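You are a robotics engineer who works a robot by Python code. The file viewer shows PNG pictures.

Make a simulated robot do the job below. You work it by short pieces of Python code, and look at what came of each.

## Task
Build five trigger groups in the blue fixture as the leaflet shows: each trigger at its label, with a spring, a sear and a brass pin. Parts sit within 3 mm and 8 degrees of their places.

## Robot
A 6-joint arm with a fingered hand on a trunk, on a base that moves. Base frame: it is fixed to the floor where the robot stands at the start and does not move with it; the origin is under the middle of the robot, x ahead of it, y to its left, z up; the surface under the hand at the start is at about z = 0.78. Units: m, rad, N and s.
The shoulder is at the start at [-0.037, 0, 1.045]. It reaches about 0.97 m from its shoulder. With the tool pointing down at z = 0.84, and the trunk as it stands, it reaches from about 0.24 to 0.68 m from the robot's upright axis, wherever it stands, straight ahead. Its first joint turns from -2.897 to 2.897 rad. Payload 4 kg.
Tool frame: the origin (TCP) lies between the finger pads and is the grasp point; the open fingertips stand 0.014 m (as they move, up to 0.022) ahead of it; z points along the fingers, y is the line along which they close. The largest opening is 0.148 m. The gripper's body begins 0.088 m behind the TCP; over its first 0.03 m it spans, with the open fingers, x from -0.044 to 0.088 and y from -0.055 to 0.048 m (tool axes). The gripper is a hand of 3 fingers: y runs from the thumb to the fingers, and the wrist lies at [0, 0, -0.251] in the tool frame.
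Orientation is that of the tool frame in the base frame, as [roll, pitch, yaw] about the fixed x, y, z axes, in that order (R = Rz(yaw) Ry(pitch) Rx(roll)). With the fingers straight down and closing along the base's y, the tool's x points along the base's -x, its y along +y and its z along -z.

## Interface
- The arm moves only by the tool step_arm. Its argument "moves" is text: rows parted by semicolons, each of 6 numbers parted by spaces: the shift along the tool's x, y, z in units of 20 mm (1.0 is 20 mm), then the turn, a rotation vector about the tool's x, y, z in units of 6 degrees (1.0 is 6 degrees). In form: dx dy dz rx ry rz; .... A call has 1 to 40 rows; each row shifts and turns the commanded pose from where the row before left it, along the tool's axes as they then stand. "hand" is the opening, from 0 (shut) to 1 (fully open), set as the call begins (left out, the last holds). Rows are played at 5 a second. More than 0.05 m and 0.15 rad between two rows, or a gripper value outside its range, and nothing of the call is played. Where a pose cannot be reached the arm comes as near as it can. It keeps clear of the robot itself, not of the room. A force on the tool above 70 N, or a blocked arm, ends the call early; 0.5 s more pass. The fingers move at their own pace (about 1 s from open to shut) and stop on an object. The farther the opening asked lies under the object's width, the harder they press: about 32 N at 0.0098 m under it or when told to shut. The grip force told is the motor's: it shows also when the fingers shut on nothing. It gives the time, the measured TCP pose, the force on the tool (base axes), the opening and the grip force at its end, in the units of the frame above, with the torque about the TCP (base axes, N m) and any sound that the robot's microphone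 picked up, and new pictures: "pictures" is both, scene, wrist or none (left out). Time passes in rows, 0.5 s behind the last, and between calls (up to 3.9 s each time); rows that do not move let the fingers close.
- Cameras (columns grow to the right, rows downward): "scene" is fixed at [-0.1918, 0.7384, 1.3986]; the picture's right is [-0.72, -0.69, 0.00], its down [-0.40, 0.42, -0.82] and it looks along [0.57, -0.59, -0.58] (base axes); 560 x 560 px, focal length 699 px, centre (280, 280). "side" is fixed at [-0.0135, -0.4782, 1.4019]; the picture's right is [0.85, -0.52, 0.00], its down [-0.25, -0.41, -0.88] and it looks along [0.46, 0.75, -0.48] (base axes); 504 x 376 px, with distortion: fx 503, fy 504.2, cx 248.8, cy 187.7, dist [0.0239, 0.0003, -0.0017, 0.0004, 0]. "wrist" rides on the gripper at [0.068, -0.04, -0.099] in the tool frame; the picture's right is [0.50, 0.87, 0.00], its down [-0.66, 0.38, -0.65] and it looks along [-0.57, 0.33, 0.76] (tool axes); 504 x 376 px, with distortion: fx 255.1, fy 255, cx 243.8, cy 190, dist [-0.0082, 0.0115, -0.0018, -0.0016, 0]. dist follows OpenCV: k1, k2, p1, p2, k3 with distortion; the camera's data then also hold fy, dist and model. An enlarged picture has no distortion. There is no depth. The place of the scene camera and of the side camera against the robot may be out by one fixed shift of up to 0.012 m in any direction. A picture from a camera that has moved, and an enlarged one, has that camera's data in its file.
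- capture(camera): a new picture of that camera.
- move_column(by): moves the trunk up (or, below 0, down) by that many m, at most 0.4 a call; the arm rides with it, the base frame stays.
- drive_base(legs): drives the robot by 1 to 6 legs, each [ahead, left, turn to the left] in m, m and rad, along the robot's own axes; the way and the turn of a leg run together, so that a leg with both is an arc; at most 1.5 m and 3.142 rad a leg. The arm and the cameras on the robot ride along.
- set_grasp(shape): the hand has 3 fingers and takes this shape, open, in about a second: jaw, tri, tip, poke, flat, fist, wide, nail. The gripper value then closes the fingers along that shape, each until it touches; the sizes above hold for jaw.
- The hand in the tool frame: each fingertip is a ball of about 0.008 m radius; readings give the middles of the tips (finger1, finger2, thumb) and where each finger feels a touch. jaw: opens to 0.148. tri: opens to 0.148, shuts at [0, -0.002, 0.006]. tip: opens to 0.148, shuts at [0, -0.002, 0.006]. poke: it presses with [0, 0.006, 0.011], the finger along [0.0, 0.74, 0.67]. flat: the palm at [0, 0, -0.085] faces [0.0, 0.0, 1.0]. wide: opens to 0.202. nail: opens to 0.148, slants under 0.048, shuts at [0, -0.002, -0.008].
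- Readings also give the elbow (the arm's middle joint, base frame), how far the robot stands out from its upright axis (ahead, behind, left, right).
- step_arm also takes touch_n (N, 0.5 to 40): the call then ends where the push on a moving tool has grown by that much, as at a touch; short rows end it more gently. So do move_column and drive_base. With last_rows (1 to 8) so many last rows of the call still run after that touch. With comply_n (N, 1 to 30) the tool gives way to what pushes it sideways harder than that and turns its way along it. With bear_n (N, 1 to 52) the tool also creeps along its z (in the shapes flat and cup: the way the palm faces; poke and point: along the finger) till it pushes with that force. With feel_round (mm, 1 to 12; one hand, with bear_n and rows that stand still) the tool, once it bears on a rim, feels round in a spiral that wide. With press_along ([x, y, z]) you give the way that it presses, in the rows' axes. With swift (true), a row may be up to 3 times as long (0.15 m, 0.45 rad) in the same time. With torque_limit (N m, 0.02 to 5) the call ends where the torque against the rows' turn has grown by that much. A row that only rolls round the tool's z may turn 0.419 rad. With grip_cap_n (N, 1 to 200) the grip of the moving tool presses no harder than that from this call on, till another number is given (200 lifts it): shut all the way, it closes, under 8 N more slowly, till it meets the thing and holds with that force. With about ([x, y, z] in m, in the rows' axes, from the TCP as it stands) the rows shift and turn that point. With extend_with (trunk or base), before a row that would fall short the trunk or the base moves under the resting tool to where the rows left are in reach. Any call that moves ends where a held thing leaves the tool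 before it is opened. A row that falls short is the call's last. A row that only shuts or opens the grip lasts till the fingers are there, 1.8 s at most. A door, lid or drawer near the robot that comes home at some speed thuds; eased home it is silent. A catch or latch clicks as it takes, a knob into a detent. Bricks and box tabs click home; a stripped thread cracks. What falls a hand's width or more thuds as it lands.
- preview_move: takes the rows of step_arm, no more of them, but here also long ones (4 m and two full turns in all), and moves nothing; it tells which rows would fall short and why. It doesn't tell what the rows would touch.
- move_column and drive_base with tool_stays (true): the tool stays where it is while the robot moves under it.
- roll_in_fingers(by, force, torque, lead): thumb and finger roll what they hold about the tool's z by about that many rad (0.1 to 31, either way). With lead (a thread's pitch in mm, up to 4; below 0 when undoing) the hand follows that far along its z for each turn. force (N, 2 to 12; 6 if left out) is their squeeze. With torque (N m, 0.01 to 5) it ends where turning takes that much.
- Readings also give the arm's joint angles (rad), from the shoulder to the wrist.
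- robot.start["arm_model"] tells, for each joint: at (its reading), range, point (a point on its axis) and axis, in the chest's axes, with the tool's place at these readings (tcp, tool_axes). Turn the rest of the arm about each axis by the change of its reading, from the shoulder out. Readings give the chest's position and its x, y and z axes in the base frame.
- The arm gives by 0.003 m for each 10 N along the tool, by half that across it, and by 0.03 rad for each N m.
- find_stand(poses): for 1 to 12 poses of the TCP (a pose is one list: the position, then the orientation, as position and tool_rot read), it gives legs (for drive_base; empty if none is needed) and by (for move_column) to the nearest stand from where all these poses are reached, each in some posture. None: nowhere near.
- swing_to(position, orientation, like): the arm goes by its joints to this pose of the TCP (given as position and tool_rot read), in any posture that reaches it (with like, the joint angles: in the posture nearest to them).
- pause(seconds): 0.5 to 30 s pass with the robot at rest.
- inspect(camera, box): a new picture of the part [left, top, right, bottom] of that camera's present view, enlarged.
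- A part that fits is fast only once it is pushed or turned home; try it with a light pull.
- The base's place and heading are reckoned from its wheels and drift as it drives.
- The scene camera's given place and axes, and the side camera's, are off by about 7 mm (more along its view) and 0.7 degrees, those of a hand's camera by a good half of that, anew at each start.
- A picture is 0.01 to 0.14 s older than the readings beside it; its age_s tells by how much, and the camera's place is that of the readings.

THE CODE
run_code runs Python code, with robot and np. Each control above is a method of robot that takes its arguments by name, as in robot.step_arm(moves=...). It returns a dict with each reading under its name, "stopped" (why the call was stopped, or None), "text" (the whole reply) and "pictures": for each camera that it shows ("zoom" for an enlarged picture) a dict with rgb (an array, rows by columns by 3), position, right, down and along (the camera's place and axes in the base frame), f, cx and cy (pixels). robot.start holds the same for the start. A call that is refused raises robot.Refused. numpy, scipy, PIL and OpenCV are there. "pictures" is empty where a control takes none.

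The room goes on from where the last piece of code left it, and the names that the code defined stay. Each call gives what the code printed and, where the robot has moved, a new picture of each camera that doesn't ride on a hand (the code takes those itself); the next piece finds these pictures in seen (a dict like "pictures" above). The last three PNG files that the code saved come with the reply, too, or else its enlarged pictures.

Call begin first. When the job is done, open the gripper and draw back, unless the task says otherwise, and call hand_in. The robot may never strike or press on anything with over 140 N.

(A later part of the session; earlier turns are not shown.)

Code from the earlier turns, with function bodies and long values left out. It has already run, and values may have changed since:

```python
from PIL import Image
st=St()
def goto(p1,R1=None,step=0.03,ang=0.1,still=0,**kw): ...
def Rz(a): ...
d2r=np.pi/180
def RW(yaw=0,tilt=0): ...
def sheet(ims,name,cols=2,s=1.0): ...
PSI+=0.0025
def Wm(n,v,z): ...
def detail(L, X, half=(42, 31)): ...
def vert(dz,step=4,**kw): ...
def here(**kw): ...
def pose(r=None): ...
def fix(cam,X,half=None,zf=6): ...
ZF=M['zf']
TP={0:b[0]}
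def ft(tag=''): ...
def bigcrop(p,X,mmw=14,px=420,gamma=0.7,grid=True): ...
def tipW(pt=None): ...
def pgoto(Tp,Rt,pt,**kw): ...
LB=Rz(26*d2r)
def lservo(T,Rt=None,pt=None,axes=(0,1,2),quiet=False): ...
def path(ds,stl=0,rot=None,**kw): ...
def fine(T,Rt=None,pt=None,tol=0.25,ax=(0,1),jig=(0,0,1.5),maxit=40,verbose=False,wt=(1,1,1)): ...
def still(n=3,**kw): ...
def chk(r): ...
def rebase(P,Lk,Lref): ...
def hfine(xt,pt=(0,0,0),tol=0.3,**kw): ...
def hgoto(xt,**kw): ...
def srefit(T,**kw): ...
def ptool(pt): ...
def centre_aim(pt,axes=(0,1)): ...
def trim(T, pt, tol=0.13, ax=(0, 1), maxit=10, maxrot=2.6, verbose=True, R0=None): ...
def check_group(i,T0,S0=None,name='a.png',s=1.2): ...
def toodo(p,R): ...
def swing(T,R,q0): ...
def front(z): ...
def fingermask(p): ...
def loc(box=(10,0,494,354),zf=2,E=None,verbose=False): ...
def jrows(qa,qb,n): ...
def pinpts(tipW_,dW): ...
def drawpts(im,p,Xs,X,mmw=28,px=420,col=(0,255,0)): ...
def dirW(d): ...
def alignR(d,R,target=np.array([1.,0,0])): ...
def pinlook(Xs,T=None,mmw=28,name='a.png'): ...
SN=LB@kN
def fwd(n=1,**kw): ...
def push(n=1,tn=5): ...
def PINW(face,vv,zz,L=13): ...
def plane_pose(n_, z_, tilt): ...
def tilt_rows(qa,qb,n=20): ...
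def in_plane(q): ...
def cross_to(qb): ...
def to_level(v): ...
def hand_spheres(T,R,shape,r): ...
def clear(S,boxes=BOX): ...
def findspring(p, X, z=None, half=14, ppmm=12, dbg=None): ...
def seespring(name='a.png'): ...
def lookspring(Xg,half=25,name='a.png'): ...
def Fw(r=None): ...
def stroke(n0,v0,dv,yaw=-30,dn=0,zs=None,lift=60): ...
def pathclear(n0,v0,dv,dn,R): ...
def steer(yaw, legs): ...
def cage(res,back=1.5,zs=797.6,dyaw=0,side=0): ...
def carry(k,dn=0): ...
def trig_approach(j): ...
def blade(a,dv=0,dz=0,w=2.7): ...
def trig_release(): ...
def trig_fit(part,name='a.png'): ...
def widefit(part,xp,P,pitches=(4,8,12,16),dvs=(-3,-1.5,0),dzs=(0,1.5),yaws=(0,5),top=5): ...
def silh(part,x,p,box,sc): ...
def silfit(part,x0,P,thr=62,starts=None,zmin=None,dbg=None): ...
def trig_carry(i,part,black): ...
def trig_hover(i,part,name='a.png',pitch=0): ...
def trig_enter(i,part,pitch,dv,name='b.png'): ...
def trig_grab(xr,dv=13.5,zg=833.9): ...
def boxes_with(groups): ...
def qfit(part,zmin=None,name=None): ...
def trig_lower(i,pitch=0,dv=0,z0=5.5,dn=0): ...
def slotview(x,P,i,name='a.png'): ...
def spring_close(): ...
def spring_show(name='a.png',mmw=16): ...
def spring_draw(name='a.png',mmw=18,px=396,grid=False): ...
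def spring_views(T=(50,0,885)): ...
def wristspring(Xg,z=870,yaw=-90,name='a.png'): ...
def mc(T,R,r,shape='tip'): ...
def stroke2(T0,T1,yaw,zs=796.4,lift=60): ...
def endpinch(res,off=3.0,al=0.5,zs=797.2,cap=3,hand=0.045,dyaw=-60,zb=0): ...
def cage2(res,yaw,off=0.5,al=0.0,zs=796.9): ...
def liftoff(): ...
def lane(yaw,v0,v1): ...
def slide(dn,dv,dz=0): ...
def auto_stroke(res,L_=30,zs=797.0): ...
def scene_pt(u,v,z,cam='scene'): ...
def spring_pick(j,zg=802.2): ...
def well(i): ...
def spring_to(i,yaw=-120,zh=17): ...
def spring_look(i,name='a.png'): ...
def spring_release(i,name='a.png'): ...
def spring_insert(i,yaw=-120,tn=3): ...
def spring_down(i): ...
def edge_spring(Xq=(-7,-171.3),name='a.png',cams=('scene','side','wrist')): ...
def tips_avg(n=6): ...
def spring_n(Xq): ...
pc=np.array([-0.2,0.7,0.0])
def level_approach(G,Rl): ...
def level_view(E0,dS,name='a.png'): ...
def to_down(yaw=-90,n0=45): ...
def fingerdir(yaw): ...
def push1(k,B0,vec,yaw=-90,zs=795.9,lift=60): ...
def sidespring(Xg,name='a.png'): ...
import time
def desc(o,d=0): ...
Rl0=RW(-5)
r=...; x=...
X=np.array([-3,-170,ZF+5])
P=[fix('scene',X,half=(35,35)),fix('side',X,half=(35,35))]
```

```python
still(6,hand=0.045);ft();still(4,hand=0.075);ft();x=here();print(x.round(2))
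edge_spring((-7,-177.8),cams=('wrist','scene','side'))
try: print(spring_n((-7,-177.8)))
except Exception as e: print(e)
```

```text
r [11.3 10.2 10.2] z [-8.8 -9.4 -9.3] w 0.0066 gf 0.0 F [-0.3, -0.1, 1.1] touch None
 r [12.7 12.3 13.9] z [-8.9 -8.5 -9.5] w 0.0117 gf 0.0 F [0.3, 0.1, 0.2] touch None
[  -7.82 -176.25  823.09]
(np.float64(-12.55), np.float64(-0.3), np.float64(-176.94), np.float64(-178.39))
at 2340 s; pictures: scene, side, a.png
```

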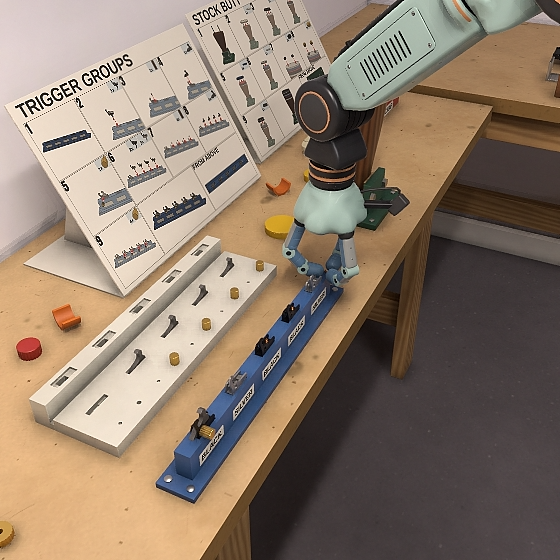

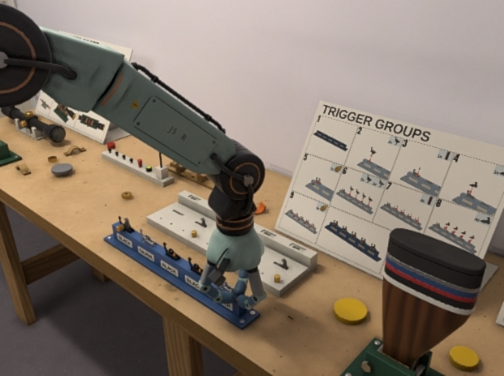

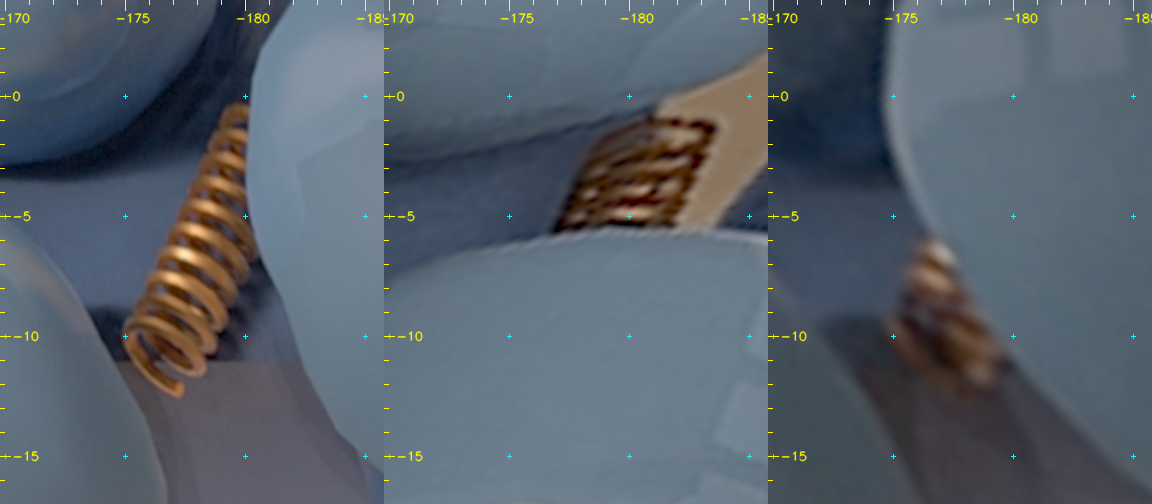

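```python
r=chk(vert(10,step=1.25,stl=1,touch_n=3));print(r['stopped'],r.get('touch'))
chk(goto(Wm(-7.5,-179,842),RW(-22),step=0.004,ang=0.06,hand=0.14,still=3));x=here();print(x.round(2))
Xq=np.array([-6,-178.7,ZF+1.65])
p=detail(st.L,Xq,(40,30));res,im=findspring(p,Xq,half=12,ppmm=20);print(res)
edge_spring((-7,-177.8),cams=('wrist','scene','side'))
Image.fromarray(im).save('b.png')
```

```text
None None
[  -7.02 -179.12  842.38]
{'c': array([  -6.36, -178.86]), 'az': -25.7, 'L': 11.9, 'W': 3.4}
at 2343 s; pictures: scene, side, a.png, b.png
```

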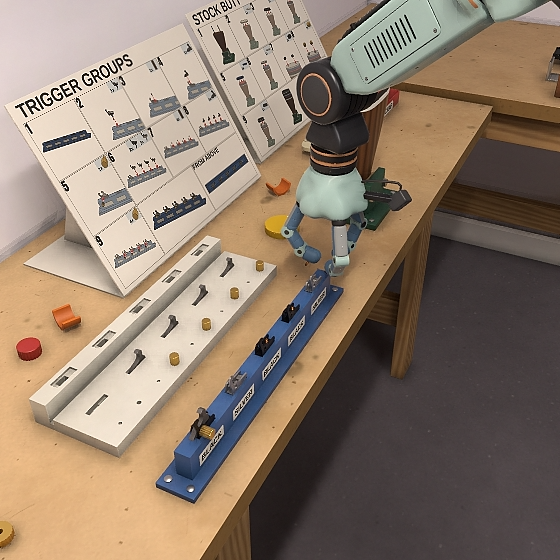

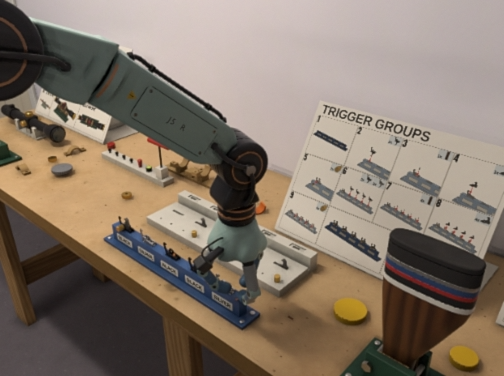

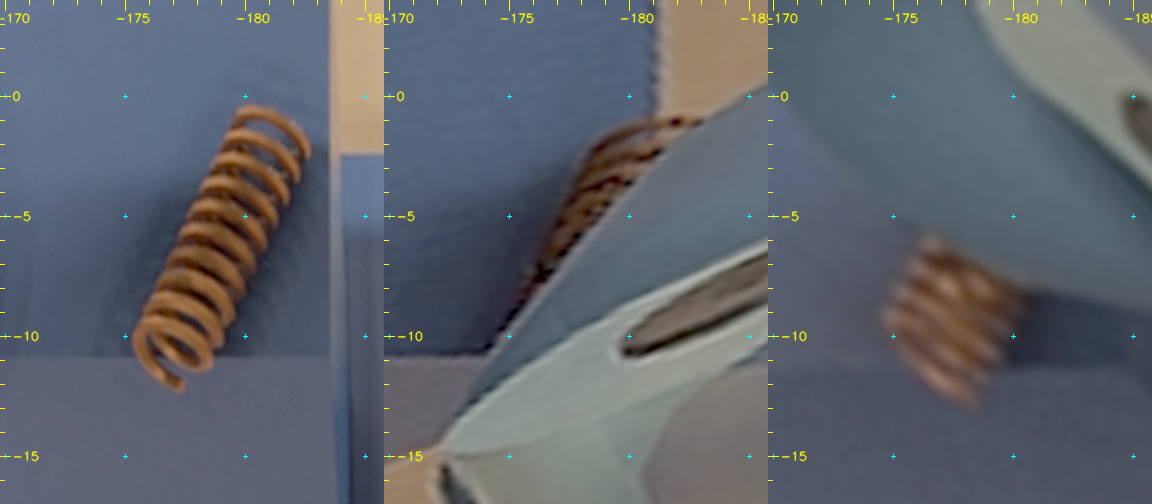

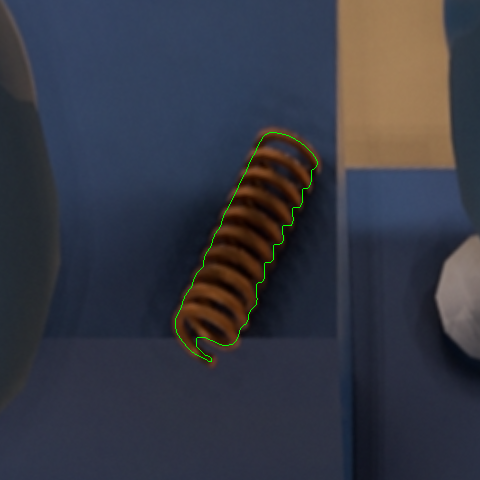

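```python
still(4,hand=0.09)
chk(goto(Wm(-5.5,-177.8,834),RW(-25),step=0.004,ang=0.06))
x=fine((-5.3,-177.75,829.55),RW(-25),None,0.3,ax=(0,1,2),wt=(0.6,0.6,1),maxit=25)
for k in range(7):
    r=chk(vert(-1,stl=2,touch_n=2.5));x=here();F=Fw();print(x.round(2),F,r['stopped'],r.get('touch'))
    if r['stopped'] or x[2]<824.0 or r.get('touch'): break
edge_spring((-7,-177.8),cams=('wrist','scene','side'))
```

```text
fine 8 err [-0.02  0.27  0.01] [-2.5  0.7 -0.8]
[  -5.33 -177.98  828.45] [ 0.7  0.9 -0.2] None None
[  -5.05 -178.02  827.18] [ 0.2 -0.1  1.1] None None
[  -5.1  -178.02  826.23] [ 0.2 -0.1  0.7] None None
[  -5.29 -178.    825.35] [0.1 0.9 0.6] None None
[  -5.28 -178.04  824.26] [ 0.4 -0.1 -0.4] None None
[  -5.1  -178.08  823.21] [ 0.1 -0.9  0.6] None None
at 2359 s; pictures: scene, side, a.png
```

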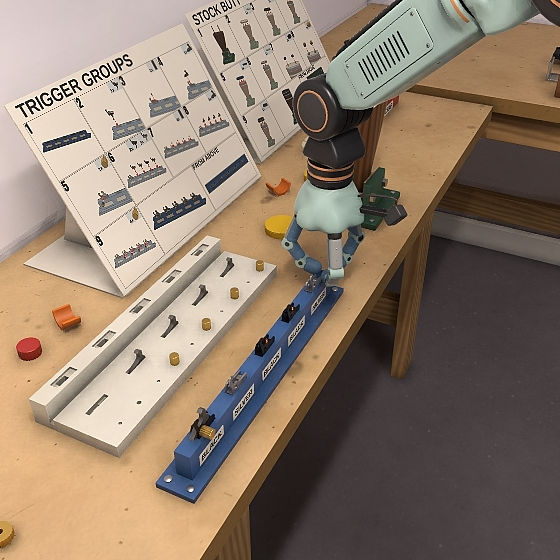

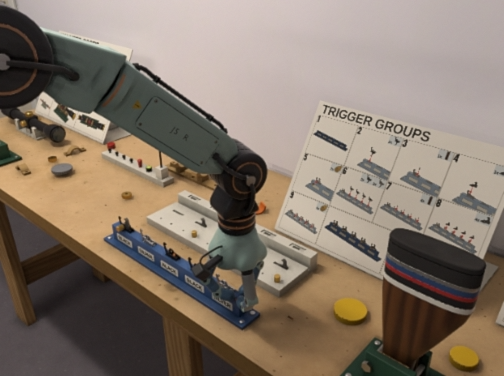

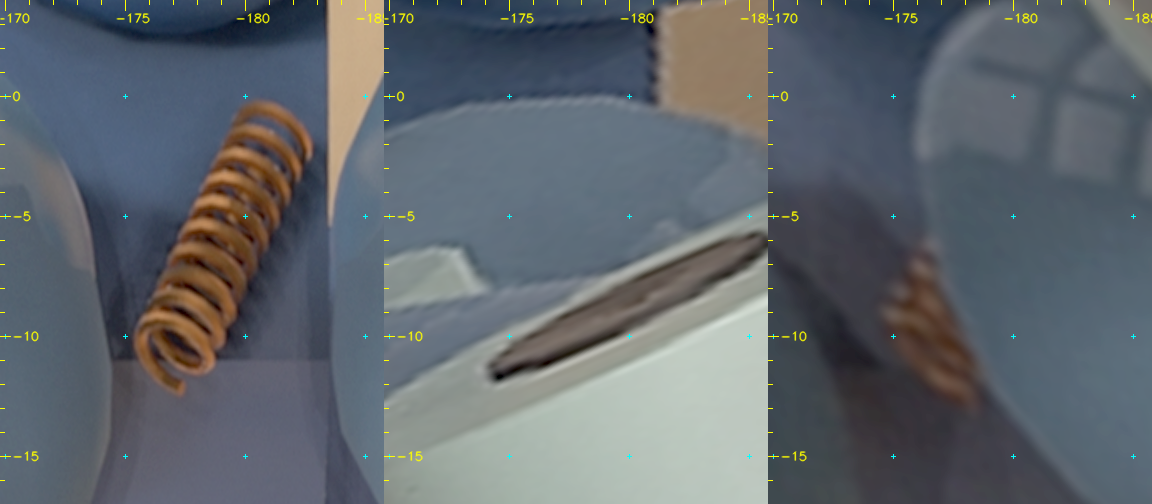

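```python
x0=here()
r=still(7,hand=0.0,grip_cap_n=4);ft()
tp=np.array(st.r['fingertips'])*1e3;rr=np.hypot(tp[:,0],tp[:,1])
if rr.max()<10.6 and st.r.get('touch') and len(st.r['touch'])==3:
    p0,R0=pose();d=np.array([-7.6,-176.0,x0[2]])-x0
    r=goto(p0+Rz(PSI)@d*1e-3,Rz(23*d2r)@R0,step=0.002,ang=0.07,still=1);ft();x=here();print(x.round(2))
    e=np.array([-7.6,-176.0,823.2])-x
    if abs(e[0])>0.65 or abs(e[1])>0.9 or abs(e[2])>0.7:
        path([LB@np.round(LB.T@e)],stl=1,comply_n=None);x=here();print(x.round(2));ft()
    if x[0]>-8.5:
        still(5,hand=0.045);still(3,hand=0.075);ft()
x=here();print(x.round(2))
edge_spring((-7,-177.8),cams=('wrist','scene','side'))
```

```text
r [10.2  8.6  7.7] z [-8.  -8.  -9.4] w 0.0023 gf 3.9 F [0.0, -0.3, 0.5] touch [[4.2, -0.2, -1.6], [-5.2, -0.1, -2.2], [0.0, -2.5, -3.0]]
 r [10.2  8.6  7.7] z [-8.  -8.  -9.4] w 0.0023 gf 4.5 F [0.8, 0.7, -0.7] touch [[5.3, -0.2, -3.7], [-5.1, -0.7, -3.0], [-0.6, -2.1, -3.4]]
[  -7.5  -175.53  823.71]
 r [13.9 13.7 12.5] z [-8.  -7.7 -9.6] w 0.0101 gf 0.1 F [0.6, -0.7, 0.0] touch None
[  -7.45 -175.58  823.58]
at 2365 s; pictures: scene, side, a.png
```

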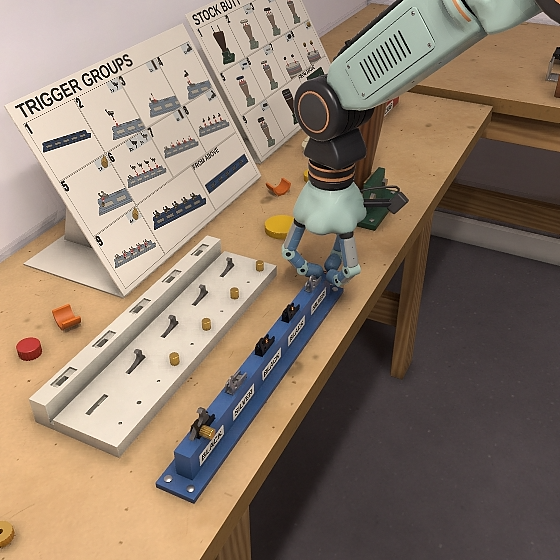

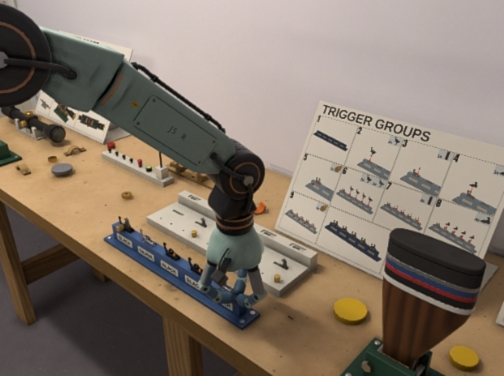

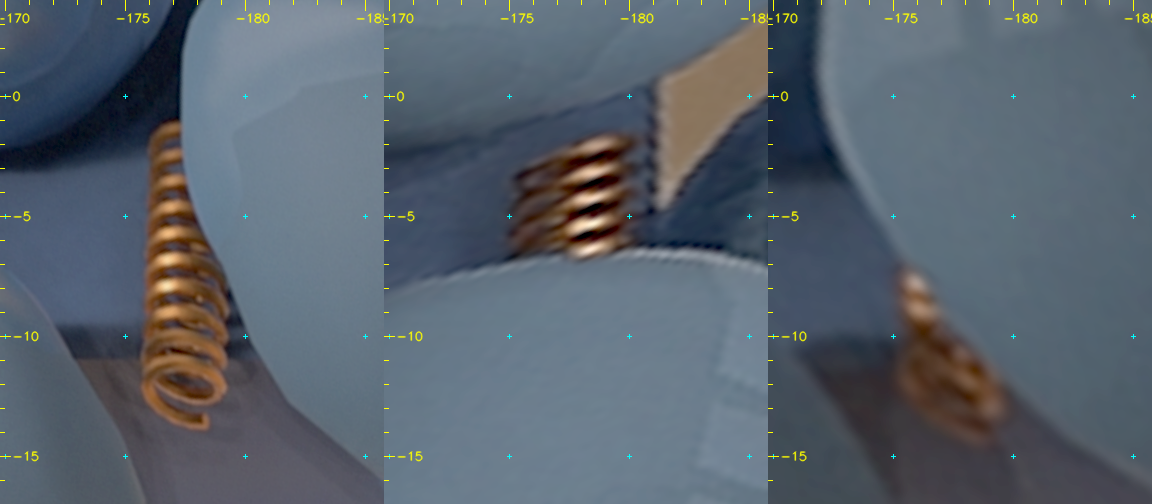

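```python
print(LB.round(2),SN)
x0=here()
r=still(7,hand=0.0,grip_cap_n=4);ft()
tp=np.array(st.r['fingertips'])*1e3;rr=np.hypot(tp[:,0],tp[:,1])
if rr.max()<10.8 and st.r.get('touch') and len(st.r['touch'])==3:
    tgt=np.array([-8.6,-175.9,x0[2]]);x=x0
    for k in range(4):
        e=tgt-x
        if abs(e[0])<0.45 and abs(e[2])<0.7: break
        path([LB@np.round(LB.T@e)*(1 if k==0 else 0.6)],stl=1,comply_n=None);x=here();print(x.round(2))
    ft()
    if x[0]>-9.4:
        still(5,hand=0.045);still(3,hand=0.075);ft()
x=here();print(x.round(2))
edge_spring((-7,-177.8),cams=('wrist','scene','side'));print(spring_n((-7,-177.8)))
```

```text
[[ 0.9  -0.44  0.  ]
 [ 0.44  0.9   0.  ]
 [ 0.    0.    1.  ]] [ 2.23595924 -0.02205175  0.        ]
 r [9.4 9.7 8. ] z [-8.1 -7.6 -9. ] w 0.0019 gf 3.8 F [-0.3, 0.0, 0.2] touch [[5.2, -0.8, -2.2], [-4.5, -0.3, -2.4], [0.4, -3.6, -3.4]]
[  -8.19 -175.84  823.25]
 r [9.4 9.7 8. ] z [-8.1 -7.6 -9. ] w 0.002 gf 4.3 F [1.4, 1.3, 2.1] touch [[4.9, 0.5, -2.2], [-5.5, 1.6, -0.6], [0.4, -3.1, -3.5]]
 r [13.7 15.7 12.7] z [-8.  -8.2 -8. ] w 0.0113 gf 0.1 F [-0.6, -0.3, 2.9] touch [None, [-12.9, 6.6, -1.1], None]
[  -8.35 -176.01  822.98]
(np.float64(-15.25), np.float64(-2.45), np.float64(-177.52), np.float64(-177.4))
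at 2370 s; pictures: scene, side, a.png
```

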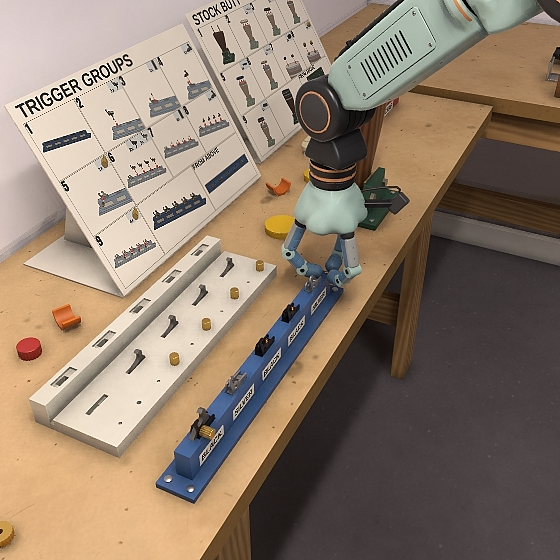

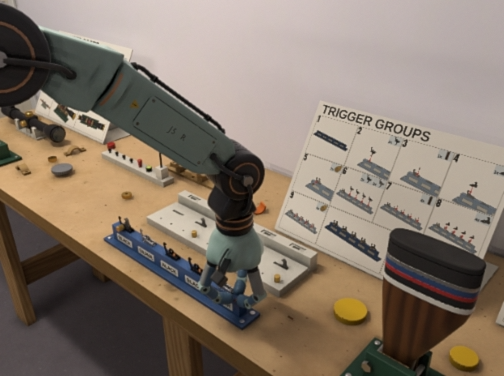

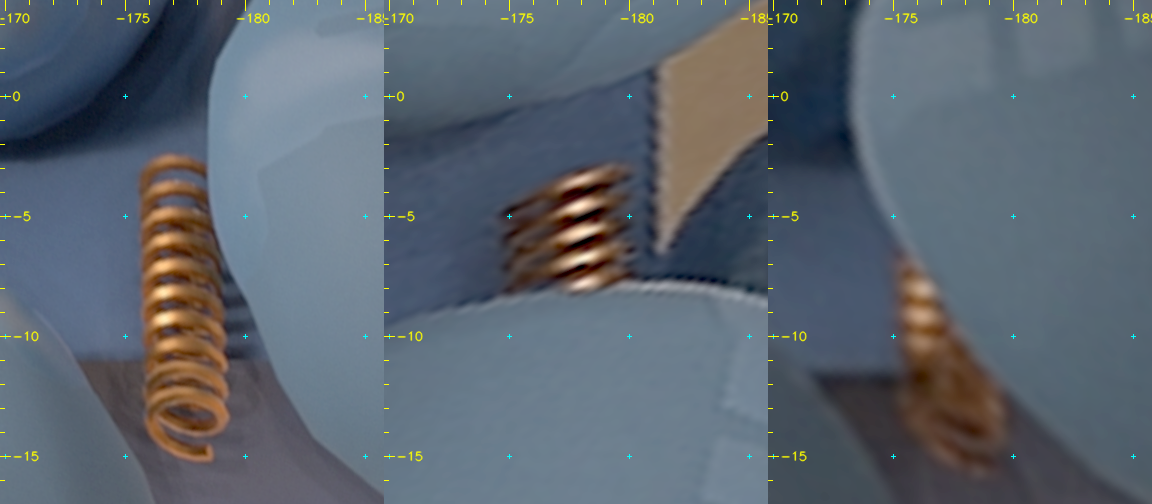

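```python
r=chk(vert(4,step=1,stl=1));r=chk(vert(20,step=4,stl=1,touch_n=3));print(r['stopped'],r.get('touch'))
chk(goto(Wm(-8,-177,850),RW(0),step=0.004,hand=0.14,still=3));here()
Xq=np.array([-8.8,-177.5,ZF+1.65]);p=detail(st.L,Xq,(40,30));res,im=findspring(p,Xq,half=12,ppmm=20);print(res)
cS=res['c'];azS=res['az'];dS=np.array([np.cos(azS*d2r),np.sin(azS*d2r),0]);E0=np.array([*cS,ZF+1.65])-5.45*dS;print(E0)
chk(goto(Wm(-8,-170,900),RW(0),step=0.012,hand=0.07))
Image.fromarray(im).save('a.png')
```

```text
None None
{'c': array([  -8.89, -177.35]), 'az': 2.4, 'L': 11.8, 'W': 3.2}
[ -14.33521942 -177.57822231  824.07185952]
at 2375 s; pictures: scene, side, a.png
```

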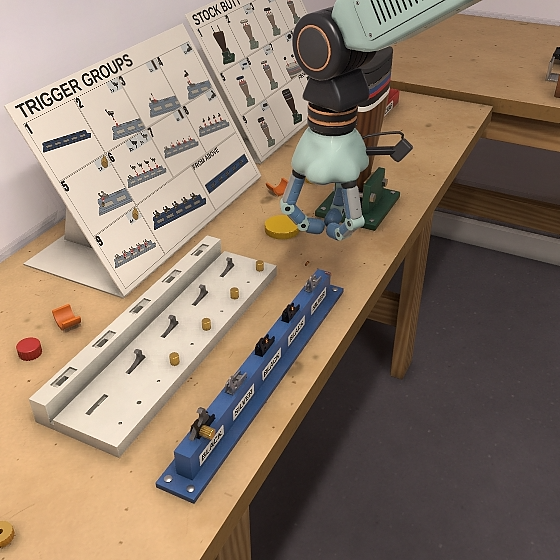

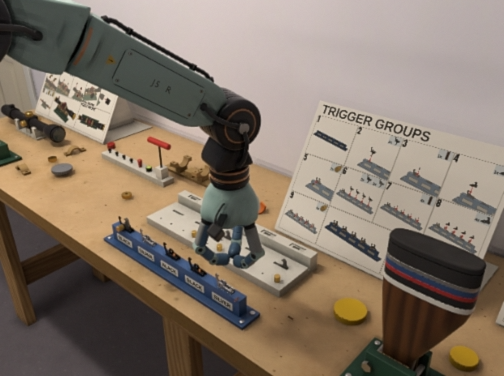

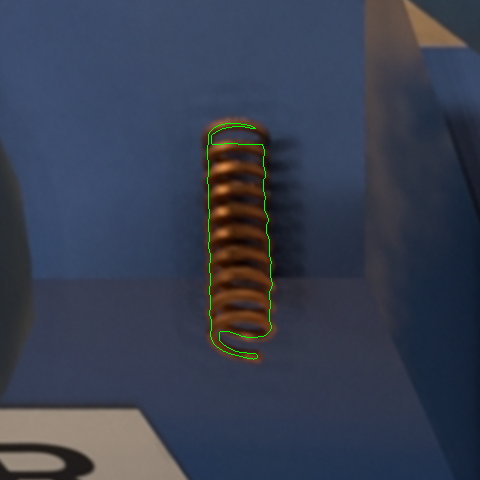

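```python
t0=time.time()
T4,_=check_group(4,TP[4],name='a.png');print((T4-TP[4]).round(2))
T1,_=check_group(1,TP[1],name='b.png');print((T1-TP[1]).round(2));print(time.time()-t0)
```

```text
trigger rel [-0.48 -0.32  0.26 -0.18 -0.23 -0.26]
[ 0.03  0.43 -0.02  0.23 -0.12  0.21]
trigger rel [ 0.02 -0.66  0.08 -0.37 -0.16 -0.83]
[ 0.03  0.02 -0.08  0.07 -0.02  0.02]
61.14017081260681
at 2386 s; pictures: scene, side, a.png, b.png
```

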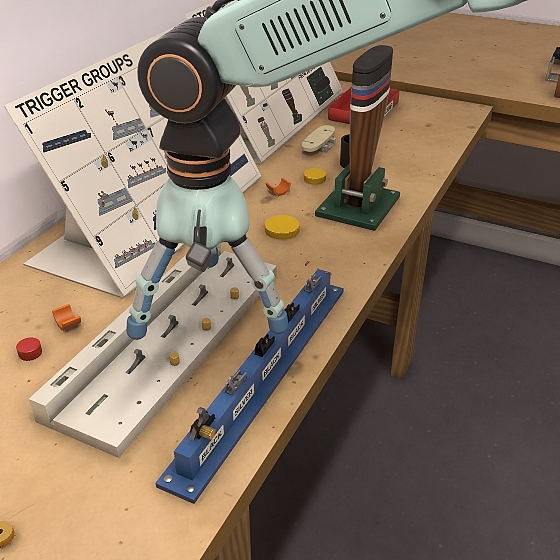

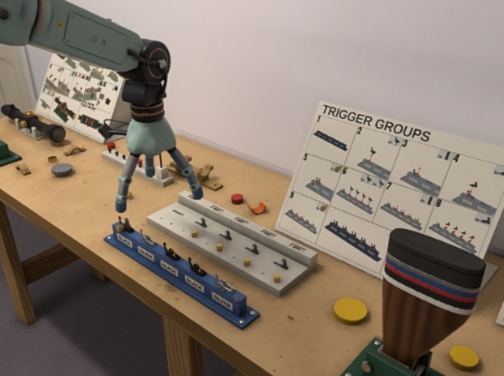

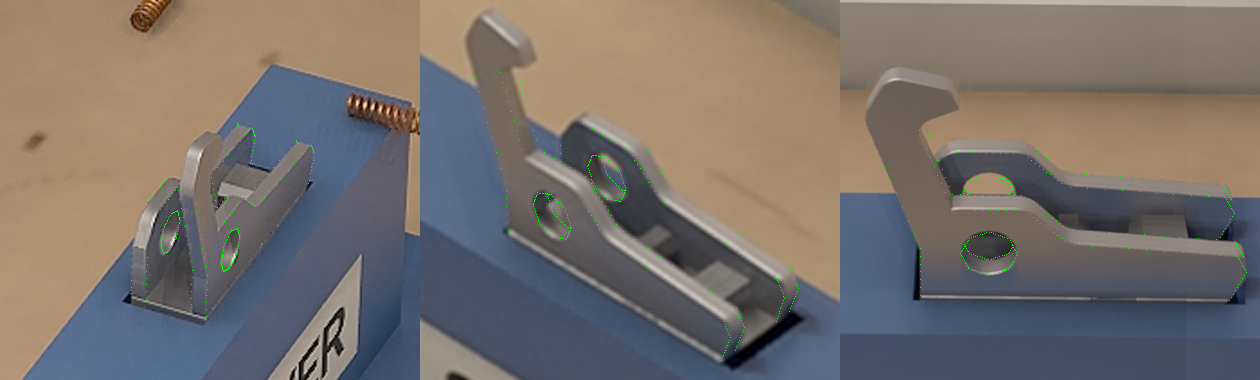

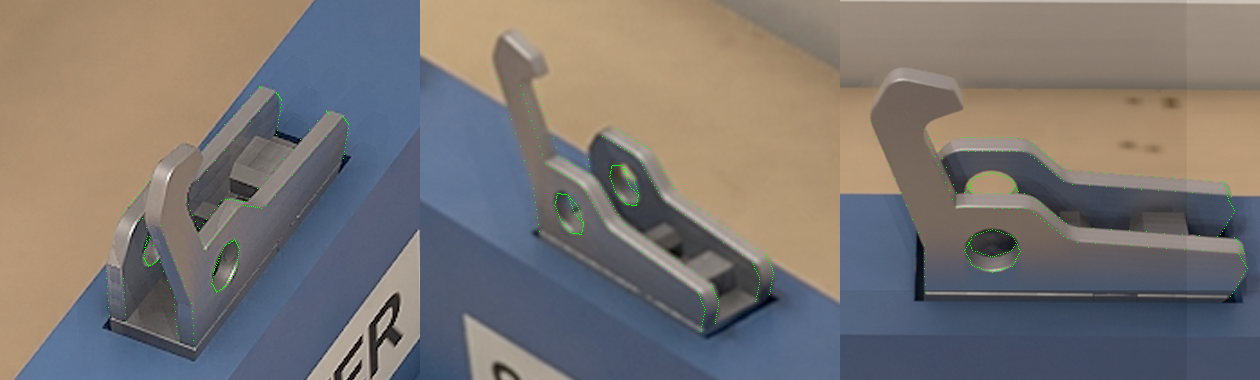

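```python
TP[4]=T4;TP[1]=T1
still(6,hand=0.07);print(st.r['shape'])
to_level(-177)
Rl=Rz(1.0*d2r)@RW(-150,90);G=E0+dS*2.7
chk(pgoto((-40,G[1],845),Rl,pc,step=0.008));chk(pgoto((-30,G[1],G[2]),Rl,pc,step=0.005,touch_n=4,still=1));here();print(tipW(pc).round(2),st.L['info']['n'],st.L['info']['inl'])
x=lservo(G-6*SN,Rl,pc)
level_view(E0,dS)
```

```text
nail
crossed 20 None [-0.009, 0.628, 0.0, 2.496, 0.014, -1.737, 1.047] [-29.   -0.4 928.7]
[ -28.53 -178.04  824.21] 80 0.9375
lservo err [ 0.13  0.16 -0.37] [ 1.3  6.1 -2. ]
at 2407 s; pictures: scene, side, a.png
```

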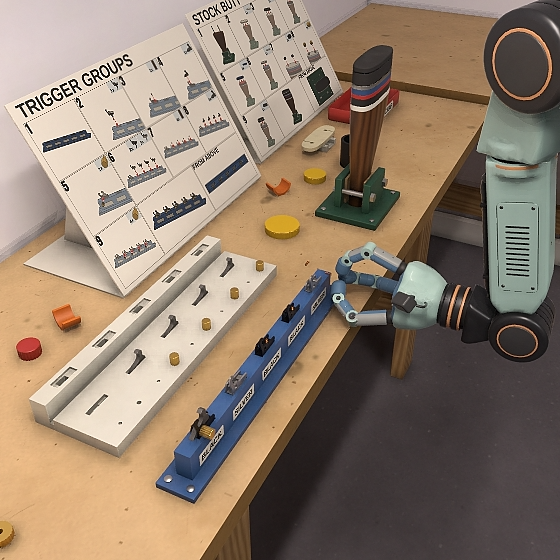

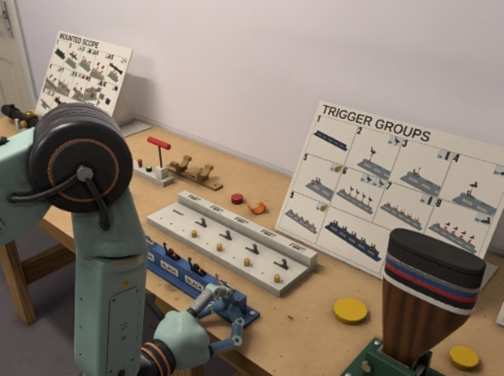

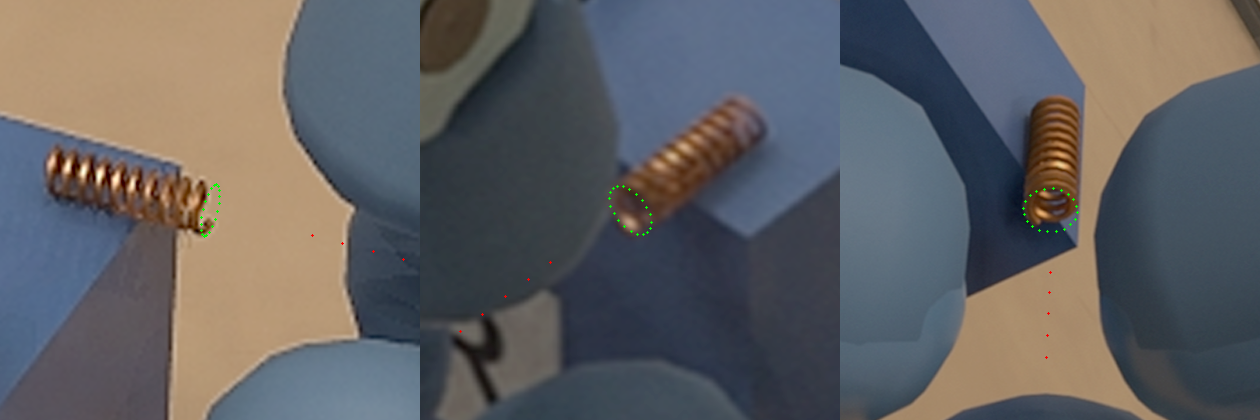

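```python
level_approach(G,Rl);level_view(E0,dS)
```

```text
fine 3 err [-0.21 -0.27 -0.05] [-2.8 -5.9 -4.7]
[-6.84  0.46  0.17] [ 0.7 -0.2  0.1] None None
[-4.43  0.47  0.14] [ 0.   0.4 -0.1] None None
[-2.17  0.47 -0.03] [-0.2 -1.1  0.3] None None
[-0.54  0.65 -0.1 ] [-0.1 -0.8  0.1] None None
at 2416 s; pictures: scene, side, a.png
```

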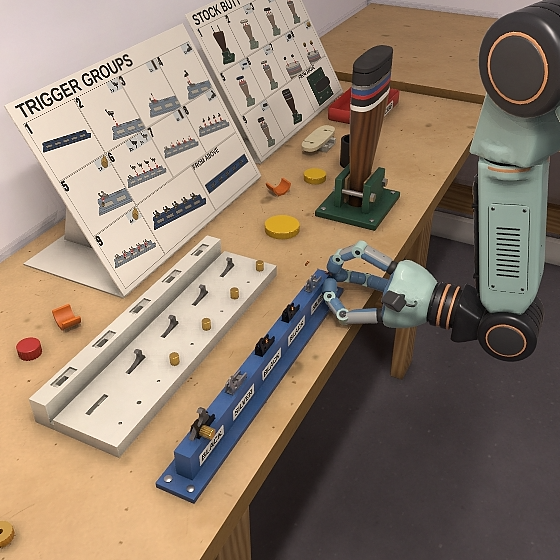

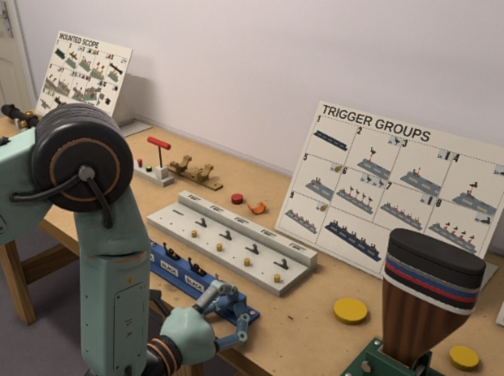

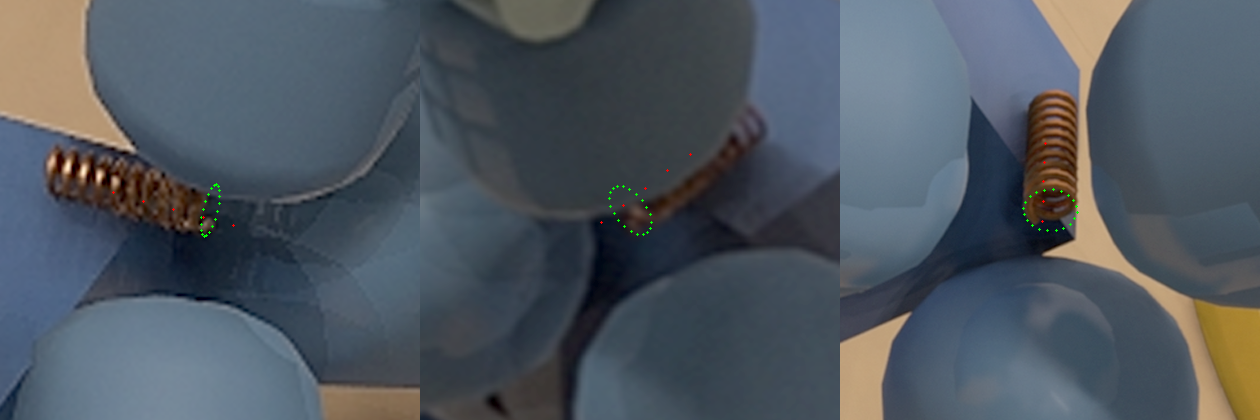

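```python
for k in range(3):
    e=tipW(pc)-G
    if np.abs(e).max()<0.45: break
    r=path([-LB[:,1]*(1 if k==0 else 0.5)] if e[1]>0.3 else [(0,0,-0.6*np.sign(e[2]))],stl=2,touch_n=3);here();print((tipW(pc)-G).round(2),Fw(),r.get('touch'))
e=tipW(pc)-G
if np.abs(e).max()<0.7:
    still(9,hand=0.0,grip_cap_n=4);ft();here();level_view(E0,dS,'b.png')
    r=chk(vert(4,step=1,stl=1));here();ft()
    level_view(E0+[0,0,4],dS)
```

```text
[-0.36 -0.18  0.05] [-0.1 -0.5  0.6] None
 r [7.2 8.2 7.3] z [-7.3 -8.3 -7.6] w 0.0001 gf 4.1 F [0.5, -1.0, 2.3] touch None
 r [6.6 7.1 7.3] z [-7.  -8.1 -7.6] w 0.0001 gf 3.3 F [0.2, -0.2, -0.6] touch None
at 2421 s; pictures: scene, side, b.png, a.png
```

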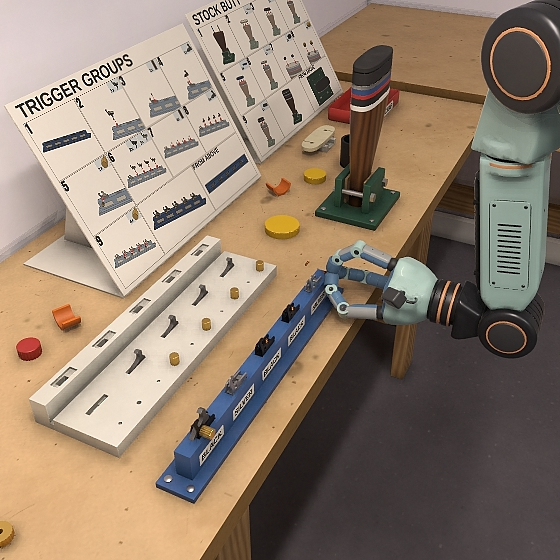

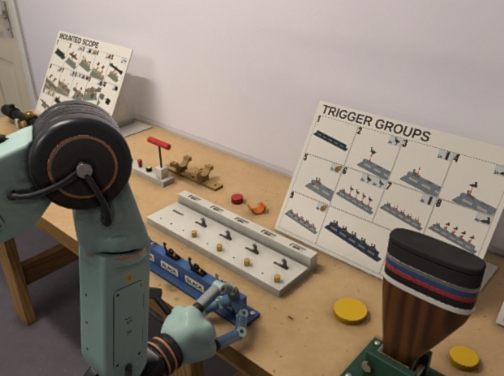

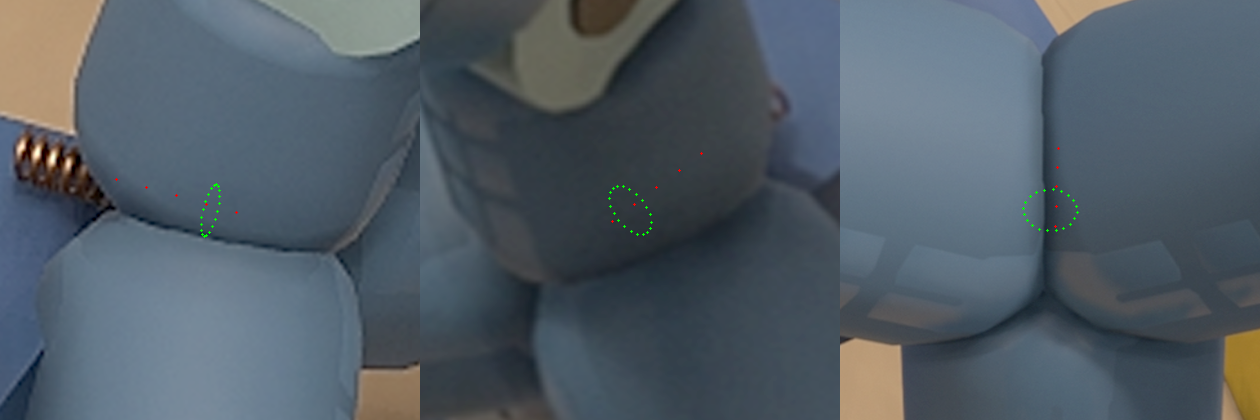

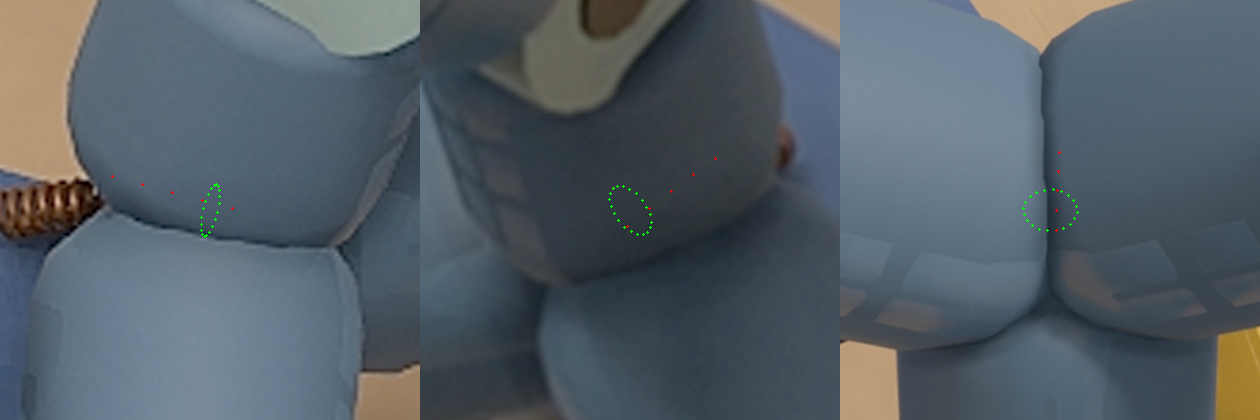

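```python
X=np.array([-5,-177.5,ZF+3.5]);P=[fix('scene',X,half=(25,25)),fix('side',X,half=(25,25))]
ims=[bigcrop(p,X,30,560,gamma=0.7,grid=False) for p in P]
for im,p in zip(ims,P):
    drawpts(im,p,X,np.array([[n,-177.5,ZF+1.65] for n in range(-10,6,1)]),30,560,(0,255,0))
    drawpts(im,p,X,np.array([tipW(pc+[0,0,z]) for z in range(0,13)]),30,560,(255,0,0))
sheet(ims,'a.png',2);print(tipW(pc))
```

```text
[ -11.46197802 -178.30991371  828.06960028]
at 2421 s; pictures: a.png
```

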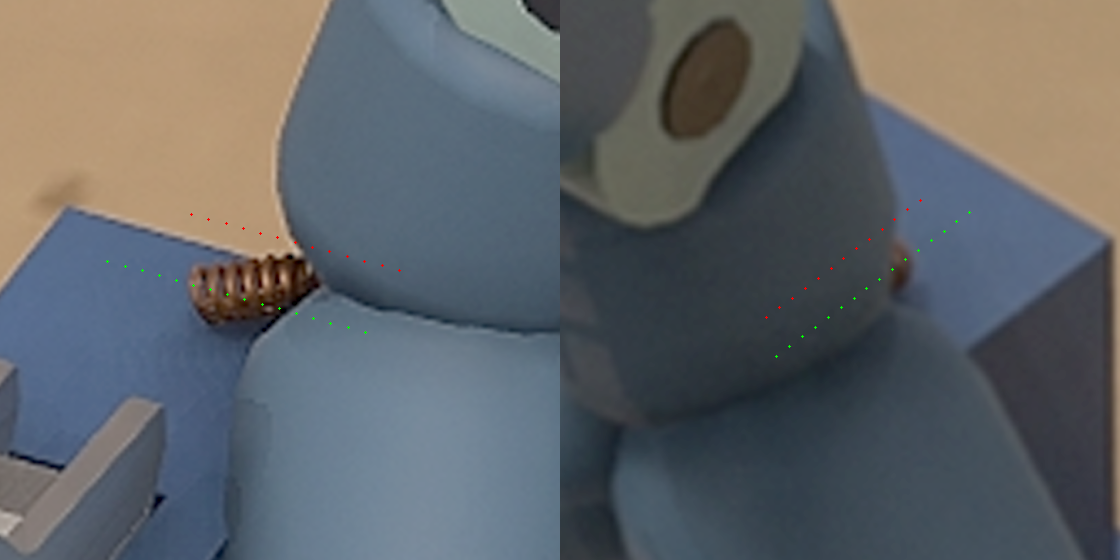

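```python
r=chk(vert(-4,step=1,stl=2,touch_n=3));here();print(tipW(pc).round(2),Fw())
if tipW(pc)[2]>824.6: r=chk(vert(-0.7,stl=2,touch_n=3));here();print(tipW(pc).round(2),Fw())
still(4,hand=0.035);still(3,hand=0.07);r=path([-SN/2]*4+[-SN]*5,stl=1);here()
X=np.array([-5,-177.5,ZF+1.65]);P=[fix('scene',X,half=(25,25)),fix('side',X,half=(25,25)),detail(st.L,X,(40,30))]
ims=[bigcrop(p,X,30,480,gamma=0.7,grid=False) for p in P]
for im,p in zip(ims,P): drawpts(im,p,X,np.array([[n,-177.5,ZF+1.65] for n in range(-10,6,1)]),30,480,(0,255,0))
sheet(ims,'a.png',3)
```

```text
[ -11.93 -178.12  824.4 ] [-1.  -0.3 -0.6]
at 2427 s; pictures: scene, side, a.png
```

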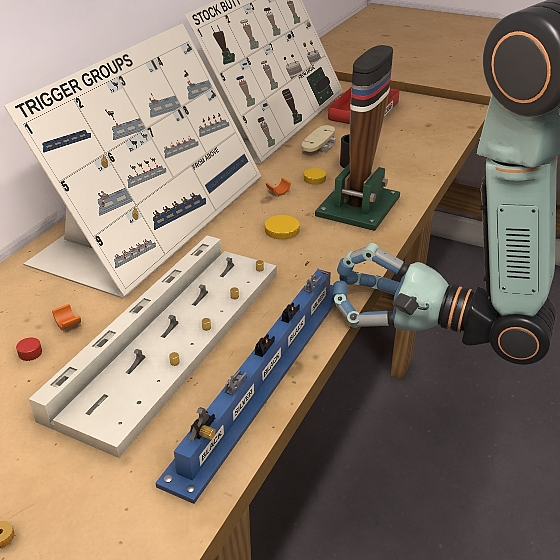

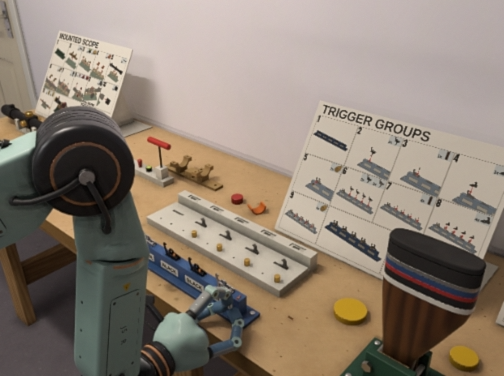

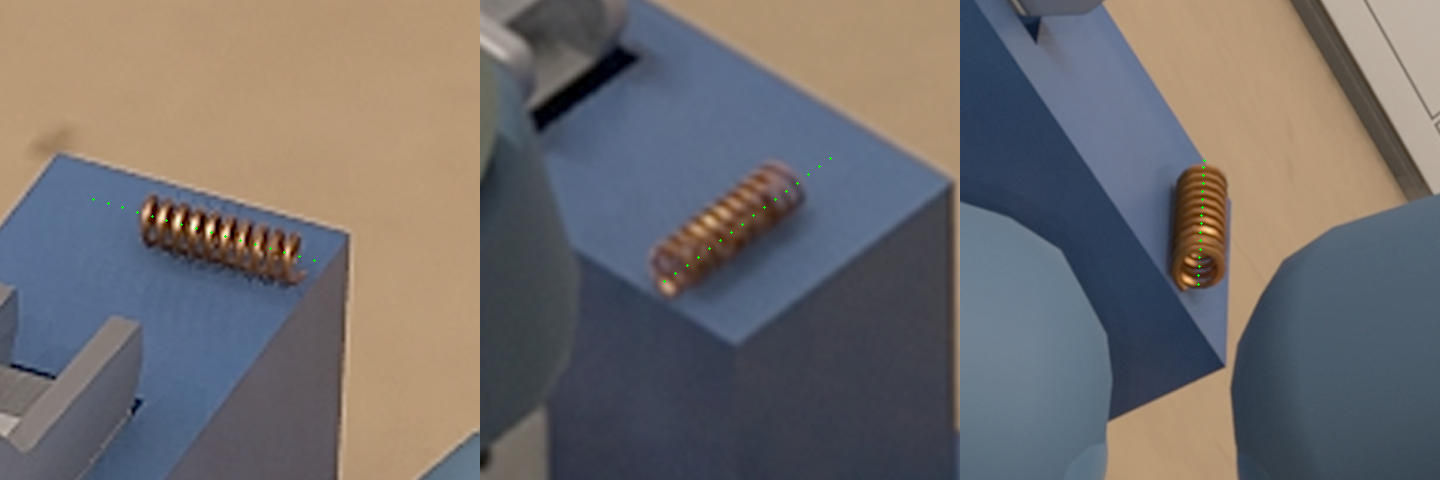

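```python
def top_measure(c0,name='a.png',yaw=0):
    chk(goto(Wm(c0[0],c0[1],846),RW(yaw),step=0.008,ang=0.1,hand=0.14,still=3));here()
    Xq=np.array([*c0,ZF+1.65]);p=detail(st.L,Xq,(40,30));res,im=findspring(p,Xq,half=12,ppmm=20);print(res)
    Image.fromarray(im).save(name);return res
def top_around(c,az,dx=0.0):
    u=np.array([np.cos(az*d2r),np.sin(az*d2r)]);T=np.array(c)+dx*u+1.3*np.array([-u[1],u[0]])
    still(3,hand=0.085);chk(goto(Wm(*T,835),RW(az),step=0.004,ang=0.06))
    x=fine((*T,830.55),RW(az),None,0.3,ax=(0,1,2),wt=(0.8,0.5,1),maxit=25)
    for k in range(8):
        r=chk(vert(-1,stl=1 if x[2]>826 else 2,touch_n=2.5));x=here();F=Fw()
        if r['stopped'] or x[2]<824.0 or r.get('touch'): break
    print(x.round(2),F,r['stopped'],r.get('touch'));return x
t0=time.time()
to_down(yaw=-30);chk(goto(Wm(-4,-170,890),RW(0),step=0.02,ang=0.1))
res=top_measure((-4.1,-177.2));print(time.time()-t0)
```

```text
crossed 20 None [0.002, 0.532, 0.0, 1.302, 0.01, 1.122, 1.051] [ 45.    0.3 938.4]
{'c': array([  -4.16, -176.98]), 'az': 1.7, 'L': 11.9, 'W': 3.1}
19.058637380599976
at 2452 s; pictures: scene, side, a.png
```

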